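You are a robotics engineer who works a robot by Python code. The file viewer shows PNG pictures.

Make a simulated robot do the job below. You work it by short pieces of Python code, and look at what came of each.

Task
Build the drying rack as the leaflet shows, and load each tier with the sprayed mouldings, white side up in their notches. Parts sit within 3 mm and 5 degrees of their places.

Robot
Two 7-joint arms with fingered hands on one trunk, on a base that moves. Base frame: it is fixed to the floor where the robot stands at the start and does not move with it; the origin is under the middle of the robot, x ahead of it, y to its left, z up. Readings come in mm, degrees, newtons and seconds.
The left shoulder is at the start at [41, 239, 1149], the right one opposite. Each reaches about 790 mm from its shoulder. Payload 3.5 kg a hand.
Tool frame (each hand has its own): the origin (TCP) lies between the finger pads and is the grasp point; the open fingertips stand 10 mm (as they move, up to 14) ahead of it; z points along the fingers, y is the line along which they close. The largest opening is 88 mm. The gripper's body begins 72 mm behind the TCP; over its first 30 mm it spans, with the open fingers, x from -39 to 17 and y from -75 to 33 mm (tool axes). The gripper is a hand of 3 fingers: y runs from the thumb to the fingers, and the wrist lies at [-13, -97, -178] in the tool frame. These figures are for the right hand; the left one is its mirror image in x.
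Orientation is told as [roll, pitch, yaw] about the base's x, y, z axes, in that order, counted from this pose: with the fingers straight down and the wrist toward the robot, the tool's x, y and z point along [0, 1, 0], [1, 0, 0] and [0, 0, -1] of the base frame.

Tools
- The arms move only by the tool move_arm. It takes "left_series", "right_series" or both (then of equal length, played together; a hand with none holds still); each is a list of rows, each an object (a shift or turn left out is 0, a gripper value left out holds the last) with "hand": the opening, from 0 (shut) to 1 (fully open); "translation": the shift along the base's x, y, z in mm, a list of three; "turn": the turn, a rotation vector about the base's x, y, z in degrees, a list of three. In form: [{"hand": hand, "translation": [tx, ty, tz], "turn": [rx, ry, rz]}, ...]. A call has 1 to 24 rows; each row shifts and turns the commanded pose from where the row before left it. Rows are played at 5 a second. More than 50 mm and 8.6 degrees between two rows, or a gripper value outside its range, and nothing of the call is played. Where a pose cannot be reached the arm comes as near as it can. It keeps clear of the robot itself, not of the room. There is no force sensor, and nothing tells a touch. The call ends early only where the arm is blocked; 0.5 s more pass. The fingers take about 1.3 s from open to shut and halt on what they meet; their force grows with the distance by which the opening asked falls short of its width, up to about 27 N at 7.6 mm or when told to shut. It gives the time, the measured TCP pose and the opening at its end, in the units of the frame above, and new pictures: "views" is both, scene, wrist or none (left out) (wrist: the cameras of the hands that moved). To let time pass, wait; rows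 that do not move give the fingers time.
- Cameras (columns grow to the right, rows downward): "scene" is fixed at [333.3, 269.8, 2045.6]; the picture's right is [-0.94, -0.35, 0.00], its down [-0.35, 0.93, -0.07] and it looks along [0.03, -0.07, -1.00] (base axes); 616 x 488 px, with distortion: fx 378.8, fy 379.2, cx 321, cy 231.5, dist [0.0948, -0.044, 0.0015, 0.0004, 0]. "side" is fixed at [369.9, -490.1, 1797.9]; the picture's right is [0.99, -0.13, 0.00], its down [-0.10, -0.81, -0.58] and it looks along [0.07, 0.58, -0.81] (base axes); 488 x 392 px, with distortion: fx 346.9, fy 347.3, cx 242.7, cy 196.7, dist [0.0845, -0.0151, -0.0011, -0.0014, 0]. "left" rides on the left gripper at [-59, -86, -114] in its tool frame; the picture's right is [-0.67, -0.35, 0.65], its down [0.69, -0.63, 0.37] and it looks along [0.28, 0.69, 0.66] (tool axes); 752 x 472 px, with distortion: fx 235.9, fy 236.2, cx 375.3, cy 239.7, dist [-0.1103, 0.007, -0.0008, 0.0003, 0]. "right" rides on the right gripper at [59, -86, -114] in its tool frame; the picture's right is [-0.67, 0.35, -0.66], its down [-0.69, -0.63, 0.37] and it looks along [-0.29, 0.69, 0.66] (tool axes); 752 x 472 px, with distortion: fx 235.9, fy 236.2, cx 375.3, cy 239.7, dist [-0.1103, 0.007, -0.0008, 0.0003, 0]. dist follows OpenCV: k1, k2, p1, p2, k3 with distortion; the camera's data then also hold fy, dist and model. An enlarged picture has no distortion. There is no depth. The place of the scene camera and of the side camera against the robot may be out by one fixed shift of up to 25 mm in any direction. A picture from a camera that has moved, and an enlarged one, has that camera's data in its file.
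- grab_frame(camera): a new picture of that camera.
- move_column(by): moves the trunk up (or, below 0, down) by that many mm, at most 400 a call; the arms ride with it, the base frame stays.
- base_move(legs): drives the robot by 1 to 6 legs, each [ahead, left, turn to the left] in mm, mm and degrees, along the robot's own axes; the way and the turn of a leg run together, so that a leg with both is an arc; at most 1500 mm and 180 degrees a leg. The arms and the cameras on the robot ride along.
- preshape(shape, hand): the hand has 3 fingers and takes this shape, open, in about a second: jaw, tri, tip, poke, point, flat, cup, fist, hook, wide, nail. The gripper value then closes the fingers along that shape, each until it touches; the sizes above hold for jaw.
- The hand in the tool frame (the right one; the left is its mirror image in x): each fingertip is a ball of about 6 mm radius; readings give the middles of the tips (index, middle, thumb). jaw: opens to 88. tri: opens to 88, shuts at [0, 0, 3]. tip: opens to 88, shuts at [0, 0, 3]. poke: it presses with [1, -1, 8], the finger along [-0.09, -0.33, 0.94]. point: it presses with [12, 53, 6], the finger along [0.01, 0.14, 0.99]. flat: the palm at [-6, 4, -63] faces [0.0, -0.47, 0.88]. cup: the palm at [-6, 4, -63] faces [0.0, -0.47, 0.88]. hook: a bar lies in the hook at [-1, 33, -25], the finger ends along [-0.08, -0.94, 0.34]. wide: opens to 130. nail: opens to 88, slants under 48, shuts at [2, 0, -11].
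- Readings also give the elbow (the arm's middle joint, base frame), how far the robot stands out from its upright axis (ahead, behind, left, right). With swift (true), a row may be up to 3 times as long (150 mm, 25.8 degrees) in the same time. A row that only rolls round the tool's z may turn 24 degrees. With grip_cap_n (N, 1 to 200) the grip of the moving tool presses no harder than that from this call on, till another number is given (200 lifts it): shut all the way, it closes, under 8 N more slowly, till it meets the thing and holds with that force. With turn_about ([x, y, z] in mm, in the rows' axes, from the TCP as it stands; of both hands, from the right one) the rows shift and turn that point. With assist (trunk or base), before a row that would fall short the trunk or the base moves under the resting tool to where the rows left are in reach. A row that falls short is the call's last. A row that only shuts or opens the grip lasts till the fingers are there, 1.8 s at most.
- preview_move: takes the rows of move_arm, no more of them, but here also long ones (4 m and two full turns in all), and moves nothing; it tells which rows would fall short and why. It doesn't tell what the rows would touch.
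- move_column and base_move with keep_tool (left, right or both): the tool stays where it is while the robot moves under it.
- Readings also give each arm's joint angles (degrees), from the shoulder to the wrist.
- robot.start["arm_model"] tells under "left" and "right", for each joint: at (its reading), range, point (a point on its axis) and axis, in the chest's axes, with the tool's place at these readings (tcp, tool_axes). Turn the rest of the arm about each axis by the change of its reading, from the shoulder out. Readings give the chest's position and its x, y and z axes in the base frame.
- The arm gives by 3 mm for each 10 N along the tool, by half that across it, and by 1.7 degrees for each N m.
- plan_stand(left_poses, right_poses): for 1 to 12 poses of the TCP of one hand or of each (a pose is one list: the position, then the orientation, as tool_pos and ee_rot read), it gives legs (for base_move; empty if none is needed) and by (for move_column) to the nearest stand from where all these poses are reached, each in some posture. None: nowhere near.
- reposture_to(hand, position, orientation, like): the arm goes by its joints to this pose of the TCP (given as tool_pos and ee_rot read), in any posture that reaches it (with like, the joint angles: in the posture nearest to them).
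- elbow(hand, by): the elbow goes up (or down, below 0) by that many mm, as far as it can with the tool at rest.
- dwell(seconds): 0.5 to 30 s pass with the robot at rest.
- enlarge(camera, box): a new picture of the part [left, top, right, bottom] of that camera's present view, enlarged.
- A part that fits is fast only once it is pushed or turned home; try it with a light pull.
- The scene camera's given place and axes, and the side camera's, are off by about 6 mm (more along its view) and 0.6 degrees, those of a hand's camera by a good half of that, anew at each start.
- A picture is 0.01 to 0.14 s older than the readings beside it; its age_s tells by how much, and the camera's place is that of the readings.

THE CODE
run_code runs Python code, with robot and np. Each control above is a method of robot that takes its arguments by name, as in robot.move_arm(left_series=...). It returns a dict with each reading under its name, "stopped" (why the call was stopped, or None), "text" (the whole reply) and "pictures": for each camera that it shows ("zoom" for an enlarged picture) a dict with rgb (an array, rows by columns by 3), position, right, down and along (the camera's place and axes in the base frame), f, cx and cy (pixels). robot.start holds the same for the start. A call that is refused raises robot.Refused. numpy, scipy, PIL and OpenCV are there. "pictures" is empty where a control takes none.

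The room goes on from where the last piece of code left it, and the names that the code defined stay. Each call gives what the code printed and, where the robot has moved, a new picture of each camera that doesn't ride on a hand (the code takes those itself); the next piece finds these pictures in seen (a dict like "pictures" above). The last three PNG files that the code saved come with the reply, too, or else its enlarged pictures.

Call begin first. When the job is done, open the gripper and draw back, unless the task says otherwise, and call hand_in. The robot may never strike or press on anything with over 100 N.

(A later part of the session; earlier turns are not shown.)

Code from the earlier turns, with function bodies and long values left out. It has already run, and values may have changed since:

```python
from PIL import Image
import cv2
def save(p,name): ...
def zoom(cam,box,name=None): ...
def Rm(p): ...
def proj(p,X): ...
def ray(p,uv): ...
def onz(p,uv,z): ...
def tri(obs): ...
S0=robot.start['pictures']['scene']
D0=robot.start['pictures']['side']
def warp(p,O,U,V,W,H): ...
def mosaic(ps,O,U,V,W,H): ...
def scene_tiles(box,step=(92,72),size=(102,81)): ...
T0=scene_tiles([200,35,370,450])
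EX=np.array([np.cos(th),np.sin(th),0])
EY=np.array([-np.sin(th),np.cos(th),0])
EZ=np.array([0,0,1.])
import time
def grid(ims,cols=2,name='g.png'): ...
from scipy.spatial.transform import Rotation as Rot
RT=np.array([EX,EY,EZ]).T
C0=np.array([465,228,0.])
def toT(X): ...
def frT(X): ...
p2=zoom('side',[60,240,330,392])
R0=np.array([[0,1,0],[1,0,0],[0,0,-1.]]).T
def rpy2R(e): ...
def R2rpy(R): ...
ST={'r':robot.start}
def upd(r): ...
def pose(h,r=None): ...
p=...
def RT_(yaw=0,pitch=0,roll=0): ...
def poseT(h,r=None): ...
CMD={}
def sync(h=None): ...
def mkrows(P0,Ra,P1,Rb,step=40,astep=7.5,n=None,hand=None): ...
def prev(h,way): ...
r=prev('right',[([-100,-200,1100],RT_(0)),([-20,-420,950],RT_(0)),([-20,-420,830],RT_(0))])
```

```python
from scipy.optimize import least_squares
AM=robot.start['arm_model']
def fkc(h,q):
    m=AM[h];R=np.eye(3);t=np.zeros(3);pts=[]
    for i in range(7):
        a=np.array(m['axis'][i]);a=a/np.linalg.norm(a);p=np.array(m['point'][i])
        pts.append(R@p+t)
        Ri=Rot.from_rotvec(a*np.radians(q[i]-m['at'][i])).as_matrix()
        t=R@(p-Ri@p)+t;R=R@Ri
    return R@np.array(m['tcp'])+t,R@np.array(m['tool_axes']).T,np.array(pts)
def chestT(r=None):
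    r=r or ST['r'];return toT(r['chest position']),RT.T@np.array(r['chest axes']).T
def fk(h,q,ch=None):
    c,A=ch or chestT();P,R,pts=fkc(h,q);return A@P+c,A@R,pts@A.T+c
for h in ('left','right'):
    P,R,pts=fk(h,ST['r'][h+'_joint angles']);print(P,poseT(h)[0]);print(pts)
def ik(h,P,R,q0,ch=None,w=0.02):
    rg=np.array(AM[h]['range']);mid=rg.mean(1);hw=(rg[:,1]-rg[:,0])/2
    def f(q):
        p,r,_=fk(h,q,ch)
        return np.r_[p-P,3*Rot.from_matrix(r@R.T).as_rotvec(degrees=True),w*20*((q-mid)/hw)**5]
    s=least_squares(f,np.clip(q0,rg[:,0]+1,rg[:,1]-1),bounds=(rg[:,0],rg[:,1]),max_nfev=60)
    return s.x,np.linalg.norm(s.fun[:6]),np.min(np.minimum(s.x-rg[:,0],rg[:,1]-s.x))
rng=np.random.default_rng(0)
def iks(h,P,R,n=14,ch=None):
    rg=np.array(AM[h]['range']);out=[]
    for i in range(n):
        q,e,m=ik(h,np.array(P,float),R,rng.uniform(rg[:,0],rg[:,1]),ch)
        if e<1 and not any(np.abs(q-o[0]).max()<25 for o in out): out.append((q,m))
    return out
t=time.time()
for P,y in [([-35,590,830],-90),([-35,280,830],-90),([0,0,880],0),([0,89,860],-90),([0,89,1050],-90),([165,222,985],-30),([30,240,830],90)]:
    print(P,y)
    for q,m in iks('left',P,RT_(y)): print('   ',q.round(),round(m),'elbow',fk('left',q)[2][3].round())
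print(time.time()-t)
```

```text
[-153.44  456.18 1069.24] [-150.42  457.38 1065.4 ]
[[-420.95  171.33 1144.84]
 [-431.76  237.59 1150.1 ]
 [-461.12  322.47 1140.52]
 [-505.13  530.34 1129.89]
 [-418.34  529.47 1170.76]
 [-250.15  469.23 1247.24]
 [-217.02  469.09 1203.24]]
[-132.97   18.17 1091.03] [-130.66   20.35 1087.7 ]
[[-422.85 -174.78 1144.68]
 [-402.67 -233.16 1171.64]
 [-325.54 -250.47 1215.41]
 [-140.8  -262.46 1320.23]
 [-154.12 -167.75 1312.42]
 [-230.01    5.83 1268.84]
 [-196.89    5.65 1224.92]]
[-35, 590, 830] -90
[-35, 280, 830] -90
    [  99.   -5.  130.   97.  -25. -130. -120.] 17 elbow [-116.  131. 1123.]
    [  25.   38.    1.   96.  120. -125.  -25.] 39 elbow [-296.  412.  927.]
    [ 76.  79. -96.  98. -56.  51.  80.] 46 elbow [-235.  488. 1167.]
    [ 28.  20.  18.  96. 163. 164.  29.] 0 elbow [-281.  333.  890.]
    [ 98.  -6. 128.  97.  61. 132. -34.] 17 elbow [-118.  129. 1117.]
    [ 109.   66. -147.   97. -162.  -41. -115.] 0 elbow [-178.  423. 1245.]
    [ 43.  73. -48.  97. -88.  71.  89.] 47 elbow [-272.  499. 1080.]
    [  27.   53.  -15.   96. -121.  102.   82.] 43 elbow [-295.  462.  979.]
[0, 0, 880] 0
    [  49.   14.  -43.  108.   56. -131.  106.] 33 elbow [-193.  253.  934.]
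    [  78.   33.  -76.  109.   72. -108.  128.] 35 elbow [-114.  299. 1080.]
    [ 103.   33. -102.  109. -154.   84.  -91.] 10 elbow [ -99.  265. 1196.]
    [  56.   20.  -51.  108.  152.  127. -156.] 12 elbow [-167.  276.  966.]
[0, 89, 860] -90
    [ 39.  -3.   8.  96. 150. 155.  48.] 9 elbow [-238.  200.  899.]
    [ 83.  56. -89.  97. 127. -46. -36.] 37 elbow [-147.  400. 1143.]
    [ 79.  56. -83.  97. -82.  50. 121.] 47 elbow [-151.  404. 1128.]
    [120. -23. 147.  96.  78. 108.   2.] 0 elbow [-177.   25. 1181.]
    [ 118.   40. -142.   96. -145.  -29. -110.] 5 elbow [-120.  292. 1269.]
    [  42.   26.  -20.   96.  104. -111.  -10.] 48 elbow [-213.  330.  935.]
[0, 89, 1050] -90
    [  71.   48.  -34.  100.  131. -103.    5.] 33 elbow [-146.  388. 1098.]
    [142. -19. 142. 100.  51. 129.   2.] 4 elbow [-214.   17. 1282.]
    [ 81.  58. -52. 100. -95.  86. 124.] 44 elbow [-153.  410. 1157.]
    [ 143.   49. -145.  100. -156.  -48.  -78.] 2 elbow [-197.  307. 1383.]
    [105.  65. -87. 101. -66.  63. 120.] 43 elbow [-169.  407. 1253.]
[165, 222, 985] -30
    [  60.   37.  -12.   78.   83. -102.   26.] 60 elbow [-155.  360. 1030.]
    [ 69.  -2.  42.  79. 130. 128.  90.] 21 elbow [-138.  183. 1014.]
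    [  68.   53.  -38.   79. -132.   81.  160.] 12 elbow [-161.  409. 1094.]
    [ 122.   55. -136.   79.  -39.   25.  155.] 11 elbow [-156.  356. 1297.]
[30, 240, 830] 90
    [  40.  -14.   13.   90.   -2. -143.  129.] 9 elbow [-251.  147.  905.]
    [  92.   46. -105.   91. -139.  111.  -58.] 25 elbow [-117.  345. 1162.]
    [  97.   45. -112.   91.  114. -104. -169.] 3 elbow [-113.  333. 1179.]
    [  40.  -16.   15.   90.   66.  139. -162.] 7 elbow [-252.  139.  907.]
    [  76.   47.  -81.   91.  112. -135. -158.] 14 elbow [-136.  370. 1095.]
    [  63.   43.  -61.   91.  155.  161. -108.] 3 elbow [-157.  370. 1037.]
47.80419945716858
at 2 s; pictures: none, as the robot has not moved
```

```python
def picT(p):
    q=dict(p); q['position']=toT(p['position'])
    A=Rm(p)@RT; u,s_,vt=np.linalg.svd(A);A=u@vt
    q['right'],q['down'],q['along']=A; return q
SL=picT(robot.start['pictures']['left']);SR=picT(robot.start['pictures']['right']);ST0=picT(S0);DT0=picT(D0)
def ma(u,v): return np.array([270-.5*v,680-.5*u,840.])
def mb(u,v): return np.array([270-.5*v,40-.5*u,840.])
for n,l,r_,m in [('FL',(479,175),(188,113),ma(1195,375)),('NL',(598,196),(123,194),ma(1197,730)),('FR',(517,97),(280,164),mb(259,372)),('NR',(628,98),(247,245),mb(261,727))]:
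    X,e=tri([(SL,l),(SR,r_)]);print(n,X,np.round(e,1),onz(ST0,proj(ST0,m),X[2]))
for n,l,r_,m in [('a',(637,246),(56,199),ma(1074,844)),('b',(665,118),(194,261),mb(157,844)),('c',(542,238),(85,134),ma(1023,656)),('d',(433,205),(155,63),ma(1012,292))]:
    X,e=tri([(SL,l),(SR,r_)]);print(n,X,np.round(e,1),onz(ST0,proj(ST0,m),X[2]))
def mv(h,way,hand=None,step=40,astep=7.5,views=None,quiet=False,**kw):
    if not isinstance(way,list): way=[way]
    P,R=CMD[h];rows=[]
    for P1,R1 in way:
        if R1 is None:R1=R
        rows+=mkrows(P,R,P1,R1,step,astep,hand=hand);P,R=np.array(P1,float),R1
    for i in range(0,len(rows),24):
        a={h+'_series':rows[i:i+24]};a.update(kw)
        r=upd(robot.move_arm(**a))
        if r.get('stopped') or 'short' in r['text']:
            print(r['text']);sync(h);raise RuntimeError('move ended early')
    CMD[h]=(P,R)
    Pm,Rm_=poseT(h)
    if not quiet: print(h,'at',Pm,'err',Pm-P,'rot',Rot.from_matrix(Rm_@R.T).as_rotvec(degrees=True),'w',r[h+'_gripper_width'],'elb',toT(r[h+'_elbow']).round(),'q',np.round(r[h+'_joint angles']))
    return r
r=mv('right',([-130,-200,1080],RT_(10)))
r=mv('left',([-130,250,1080],RT_(-10)))
print(r['text'])
```

```text
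FL [ 73.31  72.45 860.5 ] [3. 3.] [[ 79.3   82.61 860.5 ]]
NL [-95.01  72.26 857.72] [1.8 1.8] [[-95.16  81.61 857.72]]
FR [ 74.74 -91.19 861.03] [3.2 3.2] [[ 80.69 -86.39 861.03]]
NR [-95.16 -92.8  857.6 ] [3.7 3.7] [[-93.68 -87.88 857.6 ]]
a [-150.89  130.99  886.57] [2.1 2.1] [[-150.21  140.91  886.57]]
b [-150.92  -40.47  883.7 ] [3.5 3.5] [[-150.32  -33.88  883.7 ]]
c [-61.5  152.71 885.12] [2.9 2.9] [[-59.78 165.53 885.12]]
d [102.54 153.69 891.87] [2.7 2.7] [[114.12 170.34 891.87]]
time_s: 4.7
left_tool_pos: [150.1, 594.0, 1064.8]
left_ee_rot: [-0.1, 0.1, 22.1]
left_gripper_width: 87.5
left_shape: jaw
left_fingertips: [[-4.5, 48.8, 2.0], [8.9, 50.2, 2.6], [0.5, -50.2, 1.3]]
left_joint angles: [-36.4, 75.5, 67.6, 127.7, 117.1, -93.4, 45.9]
left_elbow: [-201.9, 526.0, 1126.5]
right_tool_pos: [381.9, 93.3, 1083.6]
right_ee_rot: [0.1, 0.1, 27.2]
right_gripper_width: 87.7
right_shape: jaw
right_fingertips: [[5.6, 49.1, 2.0], [-8.7, 49.2, 2.3], [-0.4, -50.3, 0.8]]
right_joint angles: [90.6, 51.4, -44.7, 144.2, -162.6, 146.7, -140.6]
right_elbow: [485.5, -171.6, 1189.4]
right hand out of reach, approached as far as the arm can: row 4 (row 4: joint 4, 5 at its end (1 is at the shoulder); short by 34.0 mm and 2.0 degrees)
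right joints allow a turn about the tool's z of: [320.0, 0.0]
trunk travel left (down, up): [-225.0, 230.0]
robot x, y, heading: [28.0, 46.4, 22.3]
stands out: [415.0, 258.0, 593.0, 442.0]
chest position: [42.4, 51.8, 1146.3]
chest axes: [[0.9167, 0.3732, -0.1426], [-0.3772, 0.9261, -0.0013], [0.1316, 0.055, 0.9898]]
Traceback (most recent call last):
  File "code11", line 28, in <module>
    r=mv('right',([-130,-200,1080],RT_(10)))
  File "code11", line 23, in mv
    print(r['text']);sync(h);raise RuntimeError('move ended early')
                             ^^^^^^^^^^^^^^^^^^^^^^^^^^^^^^^^^^^^^^
RuntimeError: move ended early
at 5 s; pictures: scene, side
```

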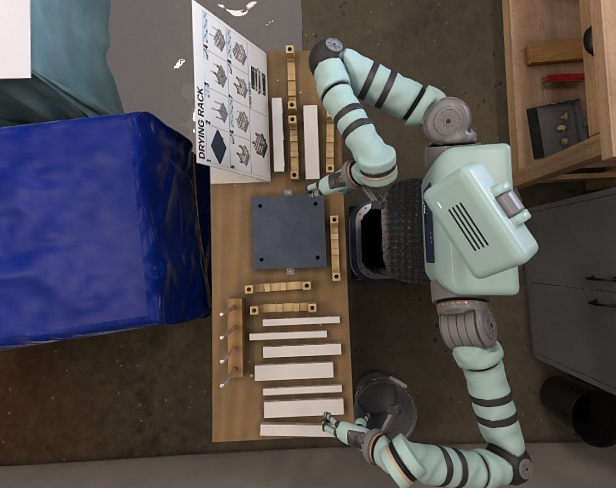

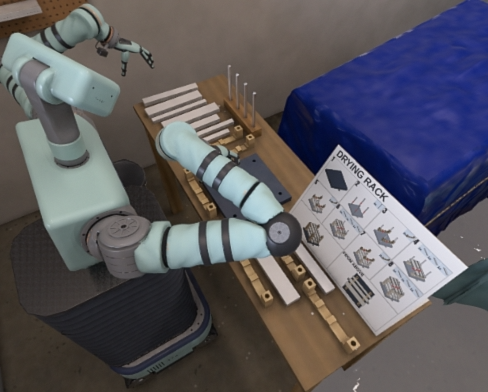

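```python
_K={h:[np.array([[0,-a[2],a[1]],[a[2],0,-a[0]],[-a[1],a[0],0]]) for a in [np.array(x)/np.linalg.norm(x) for x in AM[h]['axis']]] for h in AM}
_P={h:np.array(AM[h]['point']) for h in AM}
def fkc(h,q):
    m=AM[h];R=np.eye(3);t=np.zeros(3);pts=[];I=np.eye(3)
    for i in range(7):
        p=_P[h][i];K=_K[h][i];pts.append(R@p+t);a=np.radians(q[i]-m['at'][i])
        Ri=I+np.sin(a)*K+(1-np.cos(a))*(K@K);t=R@(p-Ri@p)+t;R=R@Ri
    return R@np.array(m['tcp'])+t,R@np.array(m['tool_axes']).T,np.array(pts)
def mv(h,way,hand=None,step=40,astep=7.5,quiet=False,check=True,**kw):
    if not isinstance(way,list): way=[way]
    P,R=CMD[h];rows=[]
    for P1,R1 in way:
        if R1 is None:R1=R
        rows+=mkrows(P,R,P1,R1,step,astep,hand=hand);P,R=np.array(P1,float),R1
    if check:
        pv=prev(h,way if all(w[1] is not None for w in way) else fill(h,way))
        if 'every row is in reach' not in pv['text']:
            print(pv['text']);raise RuntimeError('preview falls short; nothing moved')
    for i in range(0,len(rows),24):
        a={h+'_series':rows[i:i+24]};a.update(kw)
        r=upd(robot.move_arm(**a))
        if r.get('stopped') or 'out of reach' in r['text'] or 'short by' in r['text']:
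            print(r['text']);sync(h);raise RuntimeError('move ended early')
    CMD[h]=(P,R)
    Pm,Rm_=poseT(h)
    if not quiet: print(h,'at',Pm.round(1),'err',(Pm-P).round(1),'rot',Rot.from_matrix(Rm_@R.T).as_rotvec(degrees=True).round(1),'w',r[h+'_gripper_width'],'elb',toT(r[h+'_elbow']).round(),'q',np.round(r[h+'_joint angles']))
    return r
def fill(h,way):
    R=CMD[h][1];o=[]
    for P1,R1 in way:
        if R1 is not None:R=R1
        o.append((P1,R))
    return o
def repost(h,P,R,like):
    r=upd(robot.reposture_to(hand=h,position=frT(P).tolist(),orientation=R2rpy(RT@R).tolist(),like=[float(x) for x in like]))
    CMD[h]=(np.array(P,float),R);Pm,Rm_=poseT(h)
    print(h,'at',Pm,'rot',Rot.from_matrix(Rm_@R.T).as_rotvec(degrees=True),'elb',toT(r[h+'_elbow']).round(),'q',np.round(r[h+'_joint angles']))
    return r
q,e,m=ik('right',np.array([-40,-230,1090.]),RT_(35),np.array([60,37,-12,110,100,-110,30.]));print(q,e,m,fk('right',q)[2][3])
r=repost('right',[-40,-230,1090],RT_(35),q)
print(r['text'])
```

```text
[  53.9    73.05  -12.52  125.32  118.68 -103.83   56.18] 0.0010194047681247593 18.684682375027535 [-250.99 -500.58 1121.42]
right at [ -39.9  -229.61 1088.5 ] rot [-0.25  0.19 -0.1 ] elb [-260. -504. 1136.] q [ 55.  76. -15. 126. 118. -99.  54.]
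time_s: 10.0
left_tool_pos: [151.7, 593.4, 1066.2]
left_ee_rot: [-0.1, 0.1, 22.1]
left_gripper_width: 87.5
left_shape: jaw
left_fingertips: [[-4.5, 48.8, 2.0], [8.9, 50.2, 2.6], [0.5, -50.2, 1.3]]
left_joint angles: [-36.3, 75.4, 67.0, 127.7, 116.6, -93.1, 45.8]
left_elbow: [-204.6, 522.5, 1128.3]
right_tool_pos: [516.0, 0.6, 1088.5]
right_ee_rot: [-0.1, 0.3, 57.4]
right_gripper_width: 87.6
right_shape: jaw
right_fingertips: [[5.6, 49.1, 2.0], [-8.7, 49.2, 2.3], [-0.4, -50.3, 0.8]]
right_joint angles: [54.6, 76.3, -15.0, 125.7, 118.2, -99.3, 54.2]
right_elbow: [417.7, -336.9, 1136.1]
trunk travel left (down, up): [-225.0, 230.0]
robot x, y, heading: [28.0, 46.4, 22.3]
stands out: [496.0, 258.0, 592.0, 575.0]
chest position: [41.6, 50.6, 1148.3]
chest axes: [[0.9169, 0.3734, -0.1407], [-0.3772, 0.9261, -0.0005], [0.1301, 0.0535, 0.9901]]
at 10 s; pictures: scene, side
```

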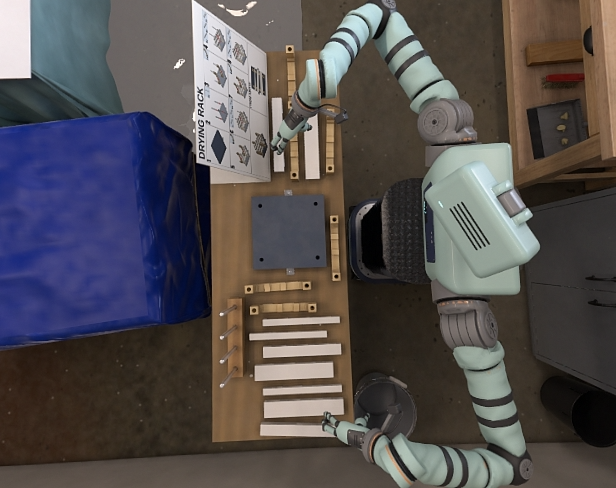

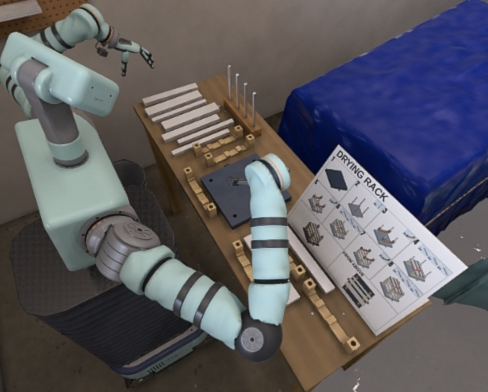

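```python
import scipy.ndimage as ndi, os
SIZE={'scene':(616,488),'side':(488,392),'left':(752,472),'right':(752,472)}
CORR={c:np.zeros(6) for c in SIZE}   # rotvec (deg) and shift (mm), in the camera's own axes
def cal(p,cam,corr=None):
    c=CORR[cam] if corr is None else corr
    q=dict(p);A=Rm(p);q['position']=np.array(p['position'])+c[3:]@A
    A=Rot.from_rotvec(c[:3],degrees=True).as_matrix()@A
    q['right'],q['down'],q['along']=A;return q
def raw(cam):
    p=picT(robot.grab_frame(camera=cam)['pictures'][cam]);p['cam']=cam;return p
def zraw(cam,box):
    p=picT(robot.enlarge(camera=cam,box=[int(b) for b in box])['pictures']['zoom']);p['cam']=cam;return p
def boxfor(full,X,half,minz=6):
    cam=full['cam'];f=cal(full,cam);W,H=SIZE[cam]
    X=np.array(X,float);c=(X-f['position'])@Rm(f).T
    if c[2]<=0 or np.hypot(c[0],c[1])/c[2]>1.55: return None
    uv=proj(f,X)[0]
    if not(3<uv[0]<W-3 and 3<uv[1]<H-3): return None
    pts=proj(f,X+half*np.array([[1,0,0],[-1,0,0],[0,1,0],[0,-1,0],[0,0,1],[0,0,-1]]))
    e=np.abs(pts-uv).max(0);k=min(1,max(2*e[0]/W,2*e[1]/H,1/minz));w,h=int(np.ceil(W*k)),int(np.ceil(H*k))
    x0=int(np.clip(uv[0]-w/2,0,W-w));y0=int(np.clip(uv[1]-h/2,0,H-h))
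    return [x0,y0,x0+w,y0+h]
def look(cam,X,half=25,full=None):
    full=full or raw(cam);b=boxfor(full,X,half)
    if b is None: return None
    p=zraw(cam,b);q=cal(p,cam);q['raw']=p;return q
def flat(p,X,half,s):
    n=int(2*half/s)+1
    im,m=warp(p,np.array(X,float)+np.array([half,half,0]),np.array([0,-s,0]),np.array([-s,0,0]),n,n)
    return im,m
def findcirc(p,X,rad,sign=1,search=10,s=0.15,dr=1.2):
    half=search+rad+3;im,m=flat(p,X,half,s)
    g=np.log(im.astype(float).mean(2)+12);g=ndi.gaussian_filter(g,1.5)
    gy,gx=np.gradient(g);mag=np.hypot(gx,gy);k=m/(mag+0.012);gx*=k;gy*=k
    best=None;n=g.shape[0];c0=half/s
    for r in np.arange(rad-dr,rad+dr+.01,0.3):
        R=int(r/s)+4;yy,xx=np.mgrid[-R:R+1,-R:R+1];d=np.hypot(xx,yy)+1e-6;ring=np.exp(-(d-r/s)**2/4);ring/=ring.sum()
        sc=sign*(cv2.filter2D(gx,-1,ring*xx/d)+cv2.filter2D(gy,-1,ring*yy/d))
        yy,xx=np.mgrid[:n,:n];sc[np.hypot(xx-c0,yy-c0)>search/s]=-9
        i=np.unravel_index(sc.argmax(),sc.shape)
        if best is None or sc[i]>best[0]:best=(sc[i],i[1],i[0],r/s)
    sc,cx,cy,r=best
    gl=ndi.gaussian_filter(im.astype(float).mean(2),1.0)
    for it in range(2):
        an=np.linspace(0,2*np.pi,90,endpoint=False);rr=r+np.arange(-7,7.01,.25)
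        pr=ndi.map_coordinates(gl,[cy+np.outer(np.sin(an),rr),cx+np.outer(np.cos(an),rr)],order=3,mode='nearest')
        d=sign*np.gradient(pr,axis=1);j=d.argmax(1);re=rr[j];px=cx+re*np.cos(an);py=cy+re*np.sin(an)
        f=least_squares(lambda v:np.hypot(px-v[0],py-v[1])-v[2],[cx,cy,r],loss='cauchy',f_scale=0.7);cx,cy,r=f.x
    inl=np.mean(np.abs(f.fun)<1.5)
    Xc=np.array(X,float)+np.array([half-cy*s,half-cx*s,0])
    vis=im.copy();cv2.circle(vis,(int(cx*16),int(cy*16)),int(r*16),(255,0,0),1,cv2.LINE_AA,4)
    return dict(X=Xc,uv=proj(p,Xc)[0],r=r*s,score=sc,inl=inl,vis=vis)
F0={'pFL':(ma(1195,375),859,6.2,1),'pNL':(ma(1197,730),859,6.2,1),'pFR':(mb(259,372),859,6.2,1),'pNR':(mb(261,727),859,6.2,1)}
for n,m in zip(['A1','A2','B1','B2','C1','C2','D1','D2','E1','E2','F1','F2'],[ma(881,323),ma(884,686),ma(1012,292),ma(1023,656),ma(1074,844),mb(157,844),mb(451,595),mb(816,592),mb(911,592),mb(1275,588),mb(488,827),mb(852,842)]): F0[n]=(m,886,6.7,1)
for i,m in enumerate([ma(493,303),ma(575,290),mb(395,213),mb(1074,506),mb(989,652)]):F0['d%d'%i]=(m,841,3,-1)
FE={n:dict(X=onz(ST0,proj(ST0,v[0]),v[1])[0],r=v[2],sign=v[3]) for n,v in F0.items()}
VIEWS=[]
def survey(cam,names=None,search=10,tag=None,store=True,minsc=0.3):
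    full=raw(cam);obs={};vis=[]
    for n in (names or FE):
        f=FE[n];o=cal(full,cam)['position'];d=f['X']-o
        if -d[2]/np.linalg.norm(d)<0.45: continue
        p=look(cam,f['X'],search+f['r']+4,full)
        if p is None: continue
        c=findcirc(p,f['X'],f['r'],f['sign'],search)
        ok=c['score']>minsc and c['inl']>0.6
        v=cv2.resize(c['vis'],(110,110),interpolation=cv2.INTER_AREA);cv2.putText(v,'%s %.2f %.2f'%(n,c['score'],c['inl']),(1,10),0,0.36,(0,255,0) if ok else (255,0,0),1);vis.append(v)
        if ok: obs[n]=dict(x=np.array([(c['uv'][0]-p['cx'])/p['f'],(c['uv'][1]-p['cy'])/p['f']]),X=c['X'],r=c['r'])
    V=dict(cam=cam,pos=full['position'],A=Rm(full),obs=obs,tcp=poseT(cam) if cam in('left','right') else None,cmd=CMD.get(cam),tag=tag)
    if store:VIEWS.append(V)
    return V,vis
t=time.time()
V,v1=survey('right',search=14);print(time.time()-t)
V2,v2=survey('scene',search=4)
grid(v1+v2,10,'a.png')
for n,o in V['obs'].items():print(n,o['X']-FE[n]['X'],round(o['r'],2))
```

```text
40.36836814880371
pFR [ -4.74 -13.4    0.  ] 6.23
pNR [ -1.78 -13.32   0.  ] 6.21
C2 [ -0.61 -15.21   0.  ] 6.43
D1 [ -3.78 -12.78   0.  ] 6.45
D2 [-4.56 -7.8   0.  ] 6.45
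E1 [-4.4  -6.49  0.  ] 6.44
F1 [ -1.01 -11.94   0.  ] 6.44
at 10 s; pictures: a.png
```

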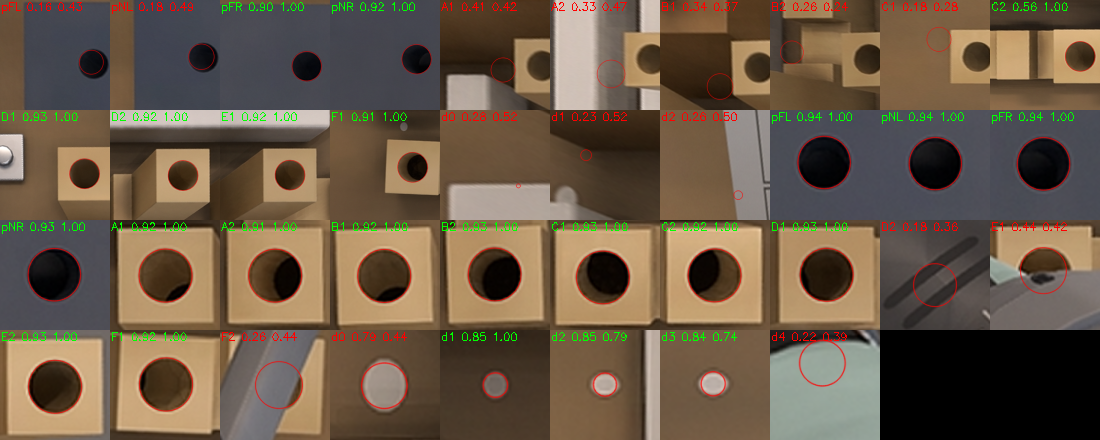

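```python
for k in [k for k in FE if k[0]=='d']: del FE[k]
for V in VIEWS:
    for k in [k for k in V['obs'] if k[0]=='d']: del V['obs'][k]
# scene observations from the early, unobstructed tiles
Vs=VIEWS[1]
for n in FE:
    if n in Vs['obs']: continue
    for p in T0:
        q=picT(p);uv=proj(q,FE[n]['X'])[0]
        if 30<uv[0]<586 and 30<uv[1]<458:
            c=findcirc(q,FE[n]['X'],FE[n]['r'],1,4)
            if c['score']>.7: Vs['obs'][n]=dict(x=np.array([(c['uv'][0]-q['cx'])/q['f'],(c['uv'][1]-q['cy'])/q['f']]),X=c['X'],r=c['r']);break
print(len(Vs['obs']))
for n in FE: FE[n]['X']=FE[n]['X']*np.array([.985,.985,1])+np.array([-3,-11,0])
allv=[]
for P,y,names in [([0,-60,1000],20,['pFL','pNL','pFR','pNR','A1','A2','B1','B2','C1','C2']),([0,-60,1000],80,['pFL','pNL','pFR','pNR','A1','A2','B1','B2','C1','C2']),([-60,0,980],5,['pFL','pNL','pFR','pNR','A1','A2','B1','B2','C1'])]:
    mv('right',(P,RT_(y)))
    V,v=survey('right',names,search=12);allv+=v
grid(allv,10,'a.png')
```

```text
16
right at [ -1.5 -57.9 998.7] err [-1.5  2.1 -1.3] rot [-0.4  0.3  0.1] w 87.6 elb [-139. -370. 1097.] q [  73.   45.  -49.  121.   88. -111.   96.]
right at [  1.9 -59.  998.3] err [ 1.9  1.  -1.7] rot [ 0.   0.1 -0. ] w 87.6 elb [-151. -372. 1053.] q [ 65.  42. -34. 104. 114. -98.  14.]
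right at [-60.5  -0.3 979.6] err [-0.5 -0.3 -0.4] rot [-0.2  0.1  0.2] w 87.6 elb [-109. -307. 1127.] q [  86.   35.  -66.  125.   95. -127.  140.]
at 16 s; pictures: scene, side, a.png
```

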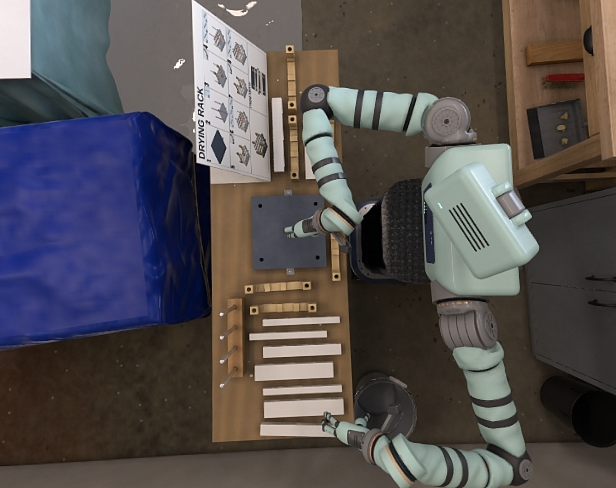

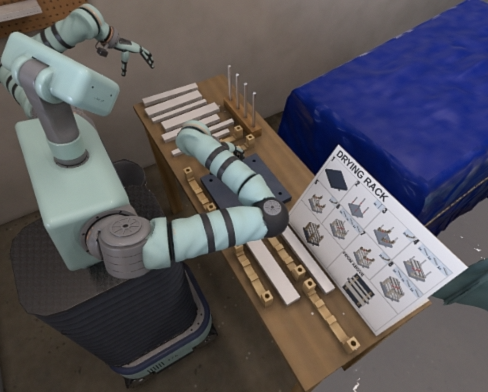

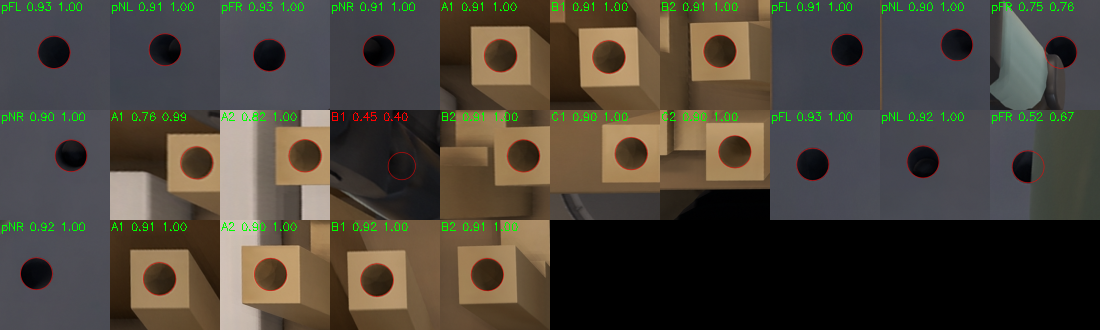

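```python
def vpose(V,c,d=None):
    A=V['A'];o=V['pos']+c[3:]@A;A=Rot.from_rotvec(c[:3],degrees=True).as_matrix()@A
    if d is not None:
        o=o+d[3:];A=A@Rot.from_rotvec(d[:3],degrees=True).as_matrix().T
    return o,A
def bundle(verbose=True,sp=0.7,sa=0.1):
    names=list(FE);cams=list(SIZE);wv=[i for i,V in enumerate(VIEWS) if V['cam'] in('left','right')]
    x0=np.r_[np.concatenate([FE[n]['X'] for n in names]),np.concatenate([CORR[c] for c in cams]),np.zeros(6*len(wv))]
    nf=3*len(names)
    def f(x,det=False):
        X=x[:nf].reshape(-1,3);c=dict(zip(cams,x[nf:nf+24].reshape(4,6)));D=x[nf+24:].reshape(-1,6);res=[];dd=[]
        for i,V in enumerate(VIEWS):
            if not V['obs']: continue
            o,A=vpose(V,c[V['cam']],D[wv.index(i)] if i in wv else None)
            idx=[names.index(n) for n in V['obs']];Y=(X[idx]-o)@A.T
            e=(Y[:,:2]/Y[:,2:]-np.array([ob['x'] for ob in V['obs'].values()]))*Y[:,2:]
            res.append(e.ravel()/0.12);dd.append((i,V['cam'],np.abs(e).max(),np.sqrt((e**2).mean())))
        for k in cams: res.append(c[k]/(np.r_[[1]*3,[25]*3] if k in('scene','side') else np.r_[[.6]*3,[5]*3]))
        res.append((D/np.r_[[sa]*3,[sp]*3]).ravel())
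        res.append((X[:4,2]-X[:4,2].mean())/0.05);res.append((X[4:16,2]-X[4:16,2].mean())/0.1)
        return (dd,D) if det else np.concatenate(res)
    s=least_squares(f,x0,loss='soft_l1',f_scale=2.5)
    for k,n in enumerate(names):FE[n]['X']=s.x[3*k:3*k+3]
    for k,c in enumerate(cams):CORR[c]=s.x[nf+6*k:nf+6*k+6]
    dd,D=f(s.x,True)
    for j,i in enumerate(wv): VIEWS[i]['d']=D[j]
    if verbose:
        for c in cams:print(c,CORR[c])
        for i,c,mx,rms in dd: print(i,c,len(VIEWS[i]['obs']),'max %.2f rms %.2f'%(mx,rms),D[wv.index(i)] if i in wv else '')
        print({n:FE[n]['X'].round(1).tolist() for n in names})
del VIEWS[4]['obs']['pFR']; del VIEWS[3]['obs']['pFR']
bundle(False)
allv=[]
for P,y,names in [([60,-50,960],45,['pFL','pNL','pFR','pNR','A1','B1','B2','C1','C2']),([-40,-250,970],10,['pFR','pNR','pFL','C2','D1','D2','F1','F2','E1']),([-40,-330,1000],60,['pFR','pNR','C2','D1','D2','F1','F2','E1','E2'])]:
    mv('right',[((CMD['right'][0]+P)/2+[-20,0,25],RT_(y)),(P,RT_(y))])
    V,v=survey('right',names,search=6,minsc=.75);allv+=v
grid(allv,10,'a.png')
bundle()
```

```text
right at [ 62.7 -51.9 961.9] err [ 2.7 -1.9  1.9] rot [0.1 0.1 0.2] w 87.6 elb [-148. -359. 1043.] q [ 65.  38. -40. 101.  86. -91.  44.]
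right at [ -41.3 -252.2  969.6] err [-1.3 -2.2 -0.4] rot [0.1 0.  0.1] w 87.6 elb [-294. -517. 1102.] q [ 39.  77. -25. 135.  85. -91.  80.]
right at [ -39.8 -332.7  999.5] err [ 0.2 -2.7 -0.5] rot [ 0.2  0.3 -0.3] w 87.6 elb [-339. -530. 1110.] q [ 26.  81.  -4. 110. 131. -86.  -6.]
scene [  0.12  -0.03  -0.16  -6.68 -12.52   3.24]
side [-0.  0.  0.  0.  0. -0.]
left [ 0. -0. -0. -0. -0. -0.]
right [ 0.28  0.12  0.13  4.17 -1.36  5.03]
0 right 7 max 0.06 rms 0.04 [ 0.05 -0.1   0.01 -0.06 -0.59  0.16]
1 scene 16 max 0.10 rms 0.04 
2 right 7 max 0.08 rms 0.04 [-0.03  0.04 -0.03  0.12  0.38 -0.11]
3 right 8 max 0.08 rms 0.04 [-0.02 -0.   -0.03 -0.21 -0.36  0.98]
4 right 7 max 0.04 rms 0.03 [-0.01  0.04  0.    0.07 -0.48 -0.66]
5 right 5 max 0.05 rms 0.02 [ 0.01 -0.03  0.03  0.32  0.5  -0.29]
6 right 7 max 0.07 rms 0.04 [ 0.   -0.    0.08 -0.44  0.16 -0.23]
7 right 8 max 0.06 rms 0.02 [-0.02  0.07 -0.05  0.18  0.4   0.23]
{'pFL': [87.1, 71.8, 849.9], 'pNL': [-88.9, 71.0, 849.9], 'pFR': [87.8, -98.3, 849.9], 'pNR': [-88.1, -99.1, 849.9], 'A1': [108.1, 223.5, 875.9], 'A2': [-67.8, 222.7, 875.9], 'B1': [122.8, 160.3, 875.9], 'B2': [-53.1, 155.4, 875.9], 'C1': [-145.0, 131.4, 875.9], 'C2': [-144.8, -44.7, 875.9], 'D1': [-24.7, -187.8, 875.9], 'D2': [-24.0, -363.8, 875.9], 'E1': [-23.8, -409.7, 875.9], 'E2': [-23.0, -585.7, 875.9], 'F1': [-137.0, -205.2, 875.9], 'F2': [-144.8, -381.0, 875.9]}
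at 22 s; pictures: scene, side, a.png
```

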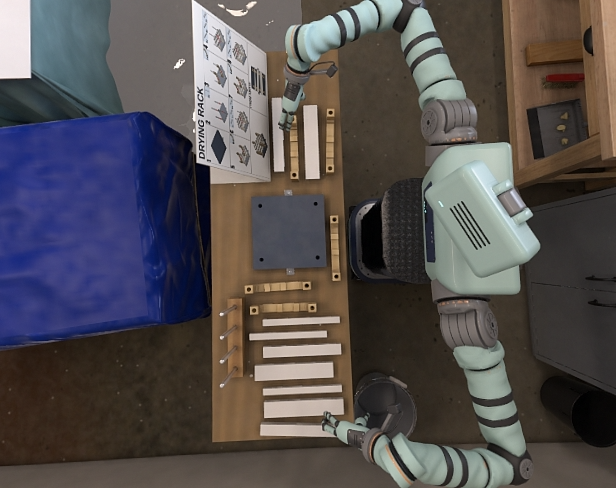

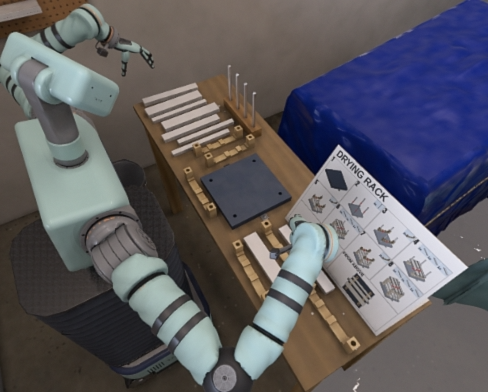

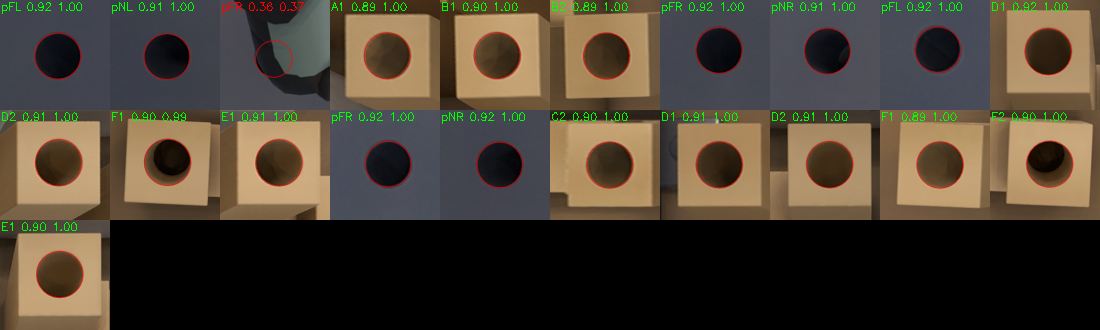

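```python
allv=[]
V,v=survey('side',['pFL','pNL','pFR','pNR','A1','A2','B1','B2','C1','C2','E2','E1'],search=22,minsc=.75);allv+=v
for n,o in V['obs'].items():print(n,o['X']-FE[n]['X'])
for P,y,names in [([-40,260,1090],-35,['pFL','pNL','pFR','pNR','A2','B2','C1','C2']),([0,50,1000],-20,['pFL','pNL','pFR','pNR','C2','D1','F1','C1']),([0,50,1000],-80,['pFL','pNL','pFR','pNR','C1','C2','D1','F1','B2'])]:
    mv('left',(P,RT_(y)))
    V,v=survey('left',names,search=12,minsc=.75);allv+=v
grid(allv,10,'a.png')
bundle()
```

```text
pFL [0.79 7.21 0.  ]
pNL [0.71 5.7  0.  ]
pFR [1.91 8.13 0.  ]
pNR [1.56 6.77 0.  ]
A1 [-0.13  6.51  0.  ]
A2 [-0.15  4.76  0.  ]
B1 [0.14 7.11 0.  ]
B2 [0.12 5.55 0.  ]
C1 [0.5  4.76 0.  ]
C2 [1.17 6.17 0.  ]
E2 [3.97 8.17 0.  ]
left at [ -40.6  261.  1090.6] err [-0.6  1.   0.6] rot [-0.  -0.2  0.3] w 87.6 elb [-352.  495. 1291.] q [-26. 120.  46. 119. 127. -54.  22.]
left hand would fall short: row 1 (row 1: joint 2 at its end (1 is at the shoulder); short by 67.0 mm and 4.0 degrees; another posture of the arm reaches the last pose; with assist the robot looks for a place from which the rows are in reach)
left fingertips at the last pose, as now bent (base frame): [[494.0, 271.0, 1000.0], [495.0, 285.0, 999.0], [395.0, 271.0, 1001.0]]
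Traceback (most recent call last):
  File "code16", line 6, in <module>
    mv('left',(P,RT_(y)))
    ~~^^^^^^^^^^^^^^^^^^^
  File "code12", line 19, in mv
    print(pv['text']);raise RuntimeError('preview falls short; nothing moved')
                      ^^^^^^^^^^^^^^^^^^^^^^^^^^^^^^^^^^^^^^^^^^^^^^^^^^^^^^^^
RuntimeError: preview falls short; nothing moved
at 25 s; pictures: scene, side, 181_zoom.png, 182_zoom.png, 183_zoom.png
```

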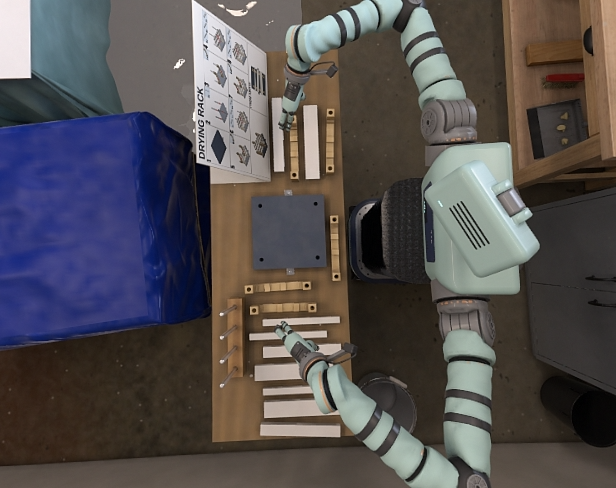

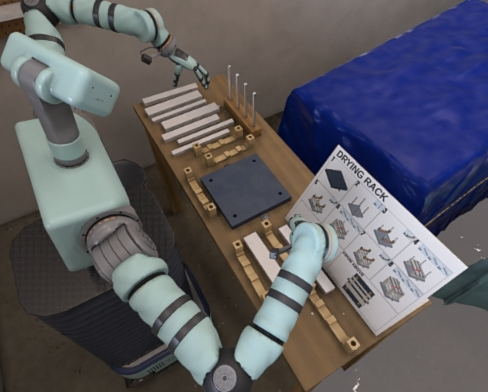

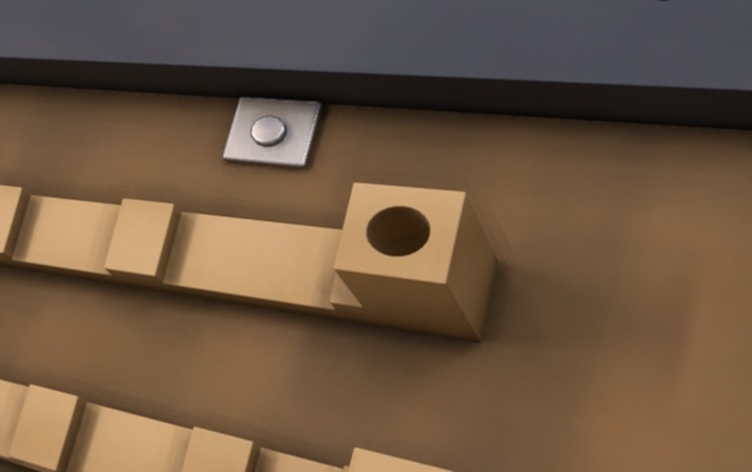

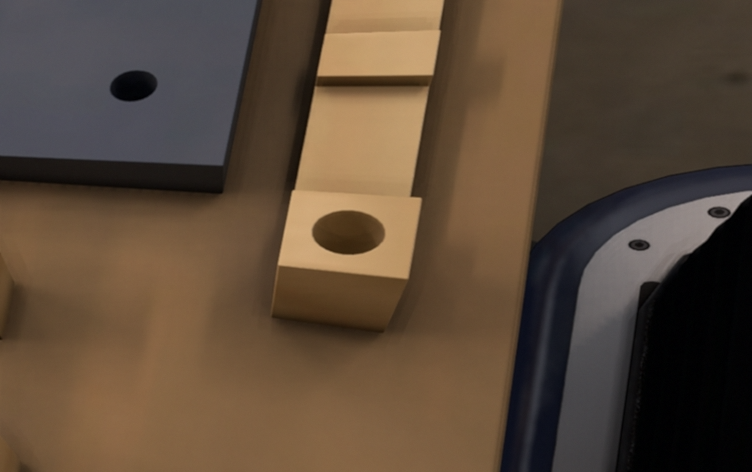

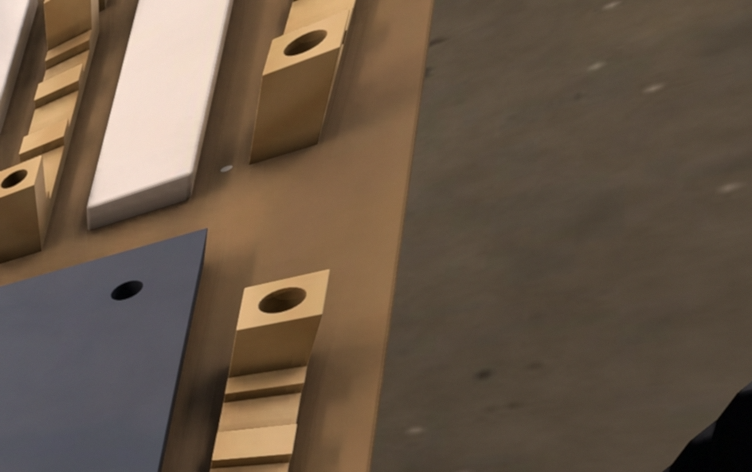

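```python
def dummy(): Image.fromarray(np.zeros((8,8,3),np.uint8)).save('z.png')
dummy()
q,e,m=ik('left',np.array([-30,230,1100.]),RT_(-35),np.array([55,76,-15,126,118,-99,54.]));print(q,e,m)
repost('left',[-30,230,1100],RT_(-35),q)
bundle(False)
for P,y,names in [([0,50,1000],-20,['pFL','pNL','pFR','pNR','C2','D1','F1','C1']),([0,50,1000],-80,['pFL','pNL','pFR','pNR','C1','C2','D1','F1','B2']),([60,40,960],-45,['pNL','pFR','pNR','C1','C2','D1','F1'])]:
    mv('left',(P,RT_(y)))
    V,v=survey('left',names,search=8,minsc=.75);allv+=v
grid(allv,10,'a.png')
bundle()
```

```text
[ 57.22  81.92 -19.6  123.34 118.96 -92.55  49.23] 0.0016926171324935938 20.664131932722512
left at [ -29.14  230.17 1100.  ] rot [-0.33  0.23  0.2 ] elb [-267.  508. 1171.] q [ 60.  84. -22. 124. 120. -91.  49.]
left at [   0.3   46.6 1000.2] err [ 0.3 -3.4  0.2] rot [ 0.   0.1 -0.1] w 87.6 elb [-128.  370. 1116.] q [  78.   48.  -55.  121.   88. -106.   98.]
left at [ -0.6  49.6 999.6] err [-0.6 -0.4 -0.4] rot [ 0.1  0.  -0.2] w 87.6 elb [-144.  381. 1080.] q [ 69.  46. -41. 105. 114. -90.  13.]
left at [ 59.9  41.1 960.6] err [-0.1  1.1  0.6] rot [-0.1 -0.1  0.1] w 87.6 elb [-140.  361. 1066.] q [ 68.  42. -47. 103.  86. -86.  47.]
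scene [  0.09   0.02  -0.11  -5.87 -12.13   5.55]
side [-0.07  0.34 -0.4   9.45  7.94 -4.26]
left [ 0.01  0.28  0.23 -7.09  1.52  2.79]
right [ 0.24  0.13  0.17  3.14 -0.55  6.3 ]
0 right 7 max 0.07 rms 0.04 [ 0.05 -0.12  0.01 -0.06 -0.56  0.12]
1 scene 16 max 0.12 rms 0.05 
2 right 7 max 0.06 rms 0.03 [-0.04  0.05 -0.02  0.13  0.42 -0.11]
3 right 8 max 0.07 rms 0.04 [-0.03 -0.   -0.03 -0.3  -0.5   0.95]
4 right 7 max 0.05 rms 0.03 [-0.    0.03  0.    0.05 -0.53 -0.68]
5 right 5 max 0.05 rms 0.02 [ 0.01 -0.02  0.03  0.26  0.48 -0.26]
6 right 7 max 0.09 rms 0.04 [ 0.   -0.02  0.08 -0.3   0.23 -0.25]
7 right 8 max 0.07 rms 0.03 [-0.02  0.07 -0.05  0.34  0.35  0.27]
8 side 11 max 0.06 rms 0.03 
9 left 8 max 0.09 rms 0.04 [ 0.1  -0.01  0.01  0.5   0.44 -0.24]
10 left 5 max 0.06 rms 0.02 [-0.03 -0.01 -0.02 -0.23 -0.24  0.07]
11 left 7 max 0.09 rms 0.05 [-0.04  0.01 -0.01 -0.28 -0.37 -0.29]
12 left 3 max 0.03 rms 0.02 [-0.02  0.02  0.03 -0.11  0.28  0.51]
{'pFL': [87.1, 71.6, 848.2], 'pNL': [-88.9, 70.7, 848.2], 'pFR': [88.0, -98.3, 848.2], 'pNR': [-87.9, -99.3, 848.2], 'A1': [107.9, 223.4, 874.2], 'A2': [-67.9, 222.3, 874.2], 'B1': [122.7, 160.2, 874.2], 'B2': [-53.2, 155.2, 874.2], 'C1': [-144.9, 131.0, 874.2], 'C2': [-144.7, -45.0, 874.2], 'D1': [-24.5, -187.9, 874.2], 'D2': [-23.6, -363.9, 874.2], 'E1': [-23.4, -409.8, 874.2], 'E2': [-22.3, -585.8, 874.2], 'F1': [-136.7, -205.4, 874.2], 'F2': [-144.3, -381.2, 874.2]}
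at 33 s; pictures: scene, side, z.png, a.png
```

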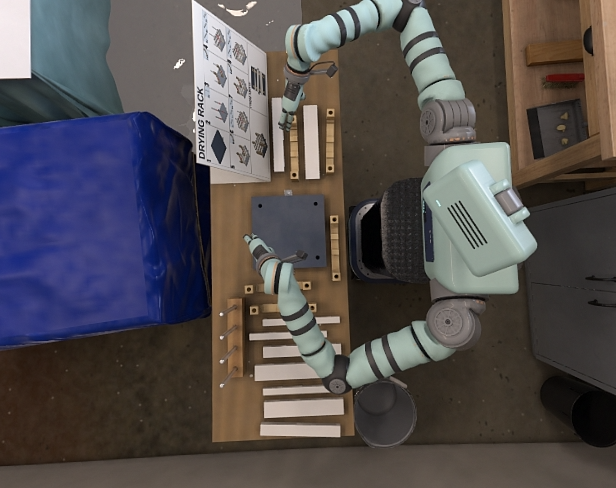

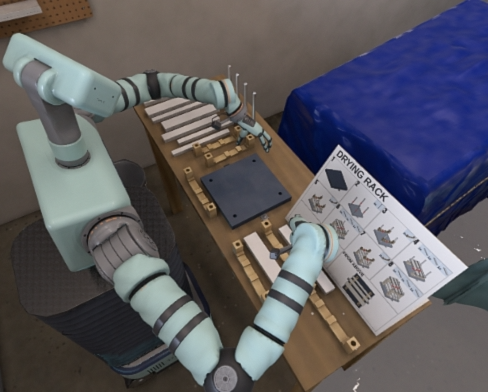

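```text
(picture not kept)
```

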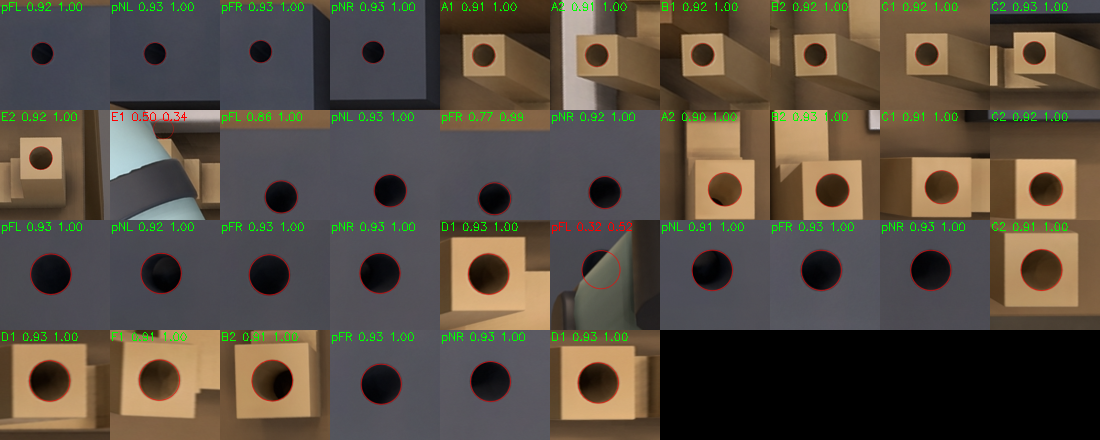

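```python
dummy();allv=[]
NM=['pFL','pNL','pFR','pNR','C1','C2','D1','F1','B2','B1']
for P,R in [([-20,30,1010],RT_(-40,-30,0)),([0,30,1000],RT_(-40,25,0)),([0,30,1000],RT_(-40,0,28)),([0,30,1010],RT_(-50,0,-25))]:
    try: mv('left',(P,R))
    except RuntimeError as e: print(e);continue
    V,v=survey('left',NM,search=5,minsc=.75);allv+=v
mv('left',([-40,260,1080],RT_(-40)))
bundle(False);print(FE['pFL']['X'],CORR)
```

```text
left at [ -21.4   31.6 1010.2] err [-1.4  1.6  0.2] rot [-0.1 -0.2  0.1] w 87.6 elb [-206.  405.  995.] q [ 47.  45. -37. 137.  50. -77.  64.]
left at [   0.    29.  1001.1] err [ 0.  -1.   1.1] rot [0.1 0.3 0. ] w 87.6 elb [-105.  313. 1145.] q [  88.   38.  -58.   96.  118. -113.   71.]
left at [   1.2   28.8 1000.2] err [ 1.2 -1.2  0.2] rot [-0.1 -0.2  0.1] w 87.6 elb [-107.  324. 1133.] q [  85.   40.  -64.  122.   81. -117.   84.]
left at [   0.2   29.5 1010.6] err [ 0.2 -0.5  0.6] rot [ 0.1 -0.1 -0.2] w 87.6 elb [-151.  384. 1066.] q [ 66.  46. -38. 104. 112. -84.  45.]
left at [ -41.1  259.8 1081.5] err [-1.1 -0.2  1.5] rot [ 0.1  0.  -0.1] w 87.6 elb [-301.  521. 1163.] q [ 46.  88. -13. 123. 122. -85.  35.]
[ 86.92  71.9  843.15] {'scene': array([  0.1 ,  -0.01,  -0.14,  -6.15, -11.56,  10.88]), 'side': array([-0.07,  0.32, -0.42,  8.72, 10.78,  0.38]), 'left': array([ 0.  ,  0.21,  0.26, -3.66,  3.41,  6.52]), 'right': array([ 0.25,  0.12,  0.15, -0.49,  1.02,  9.66])}
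at 42 s; pictures: scene, side, z.png
```

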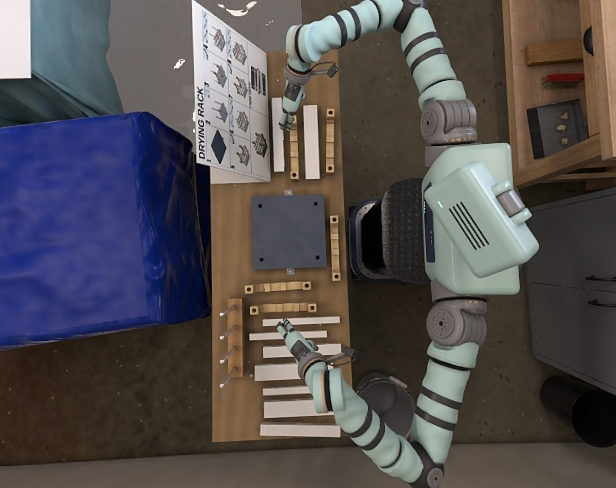

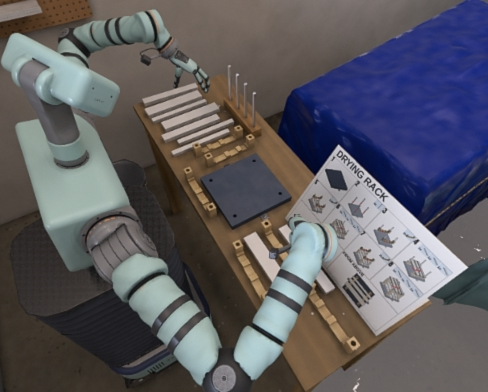

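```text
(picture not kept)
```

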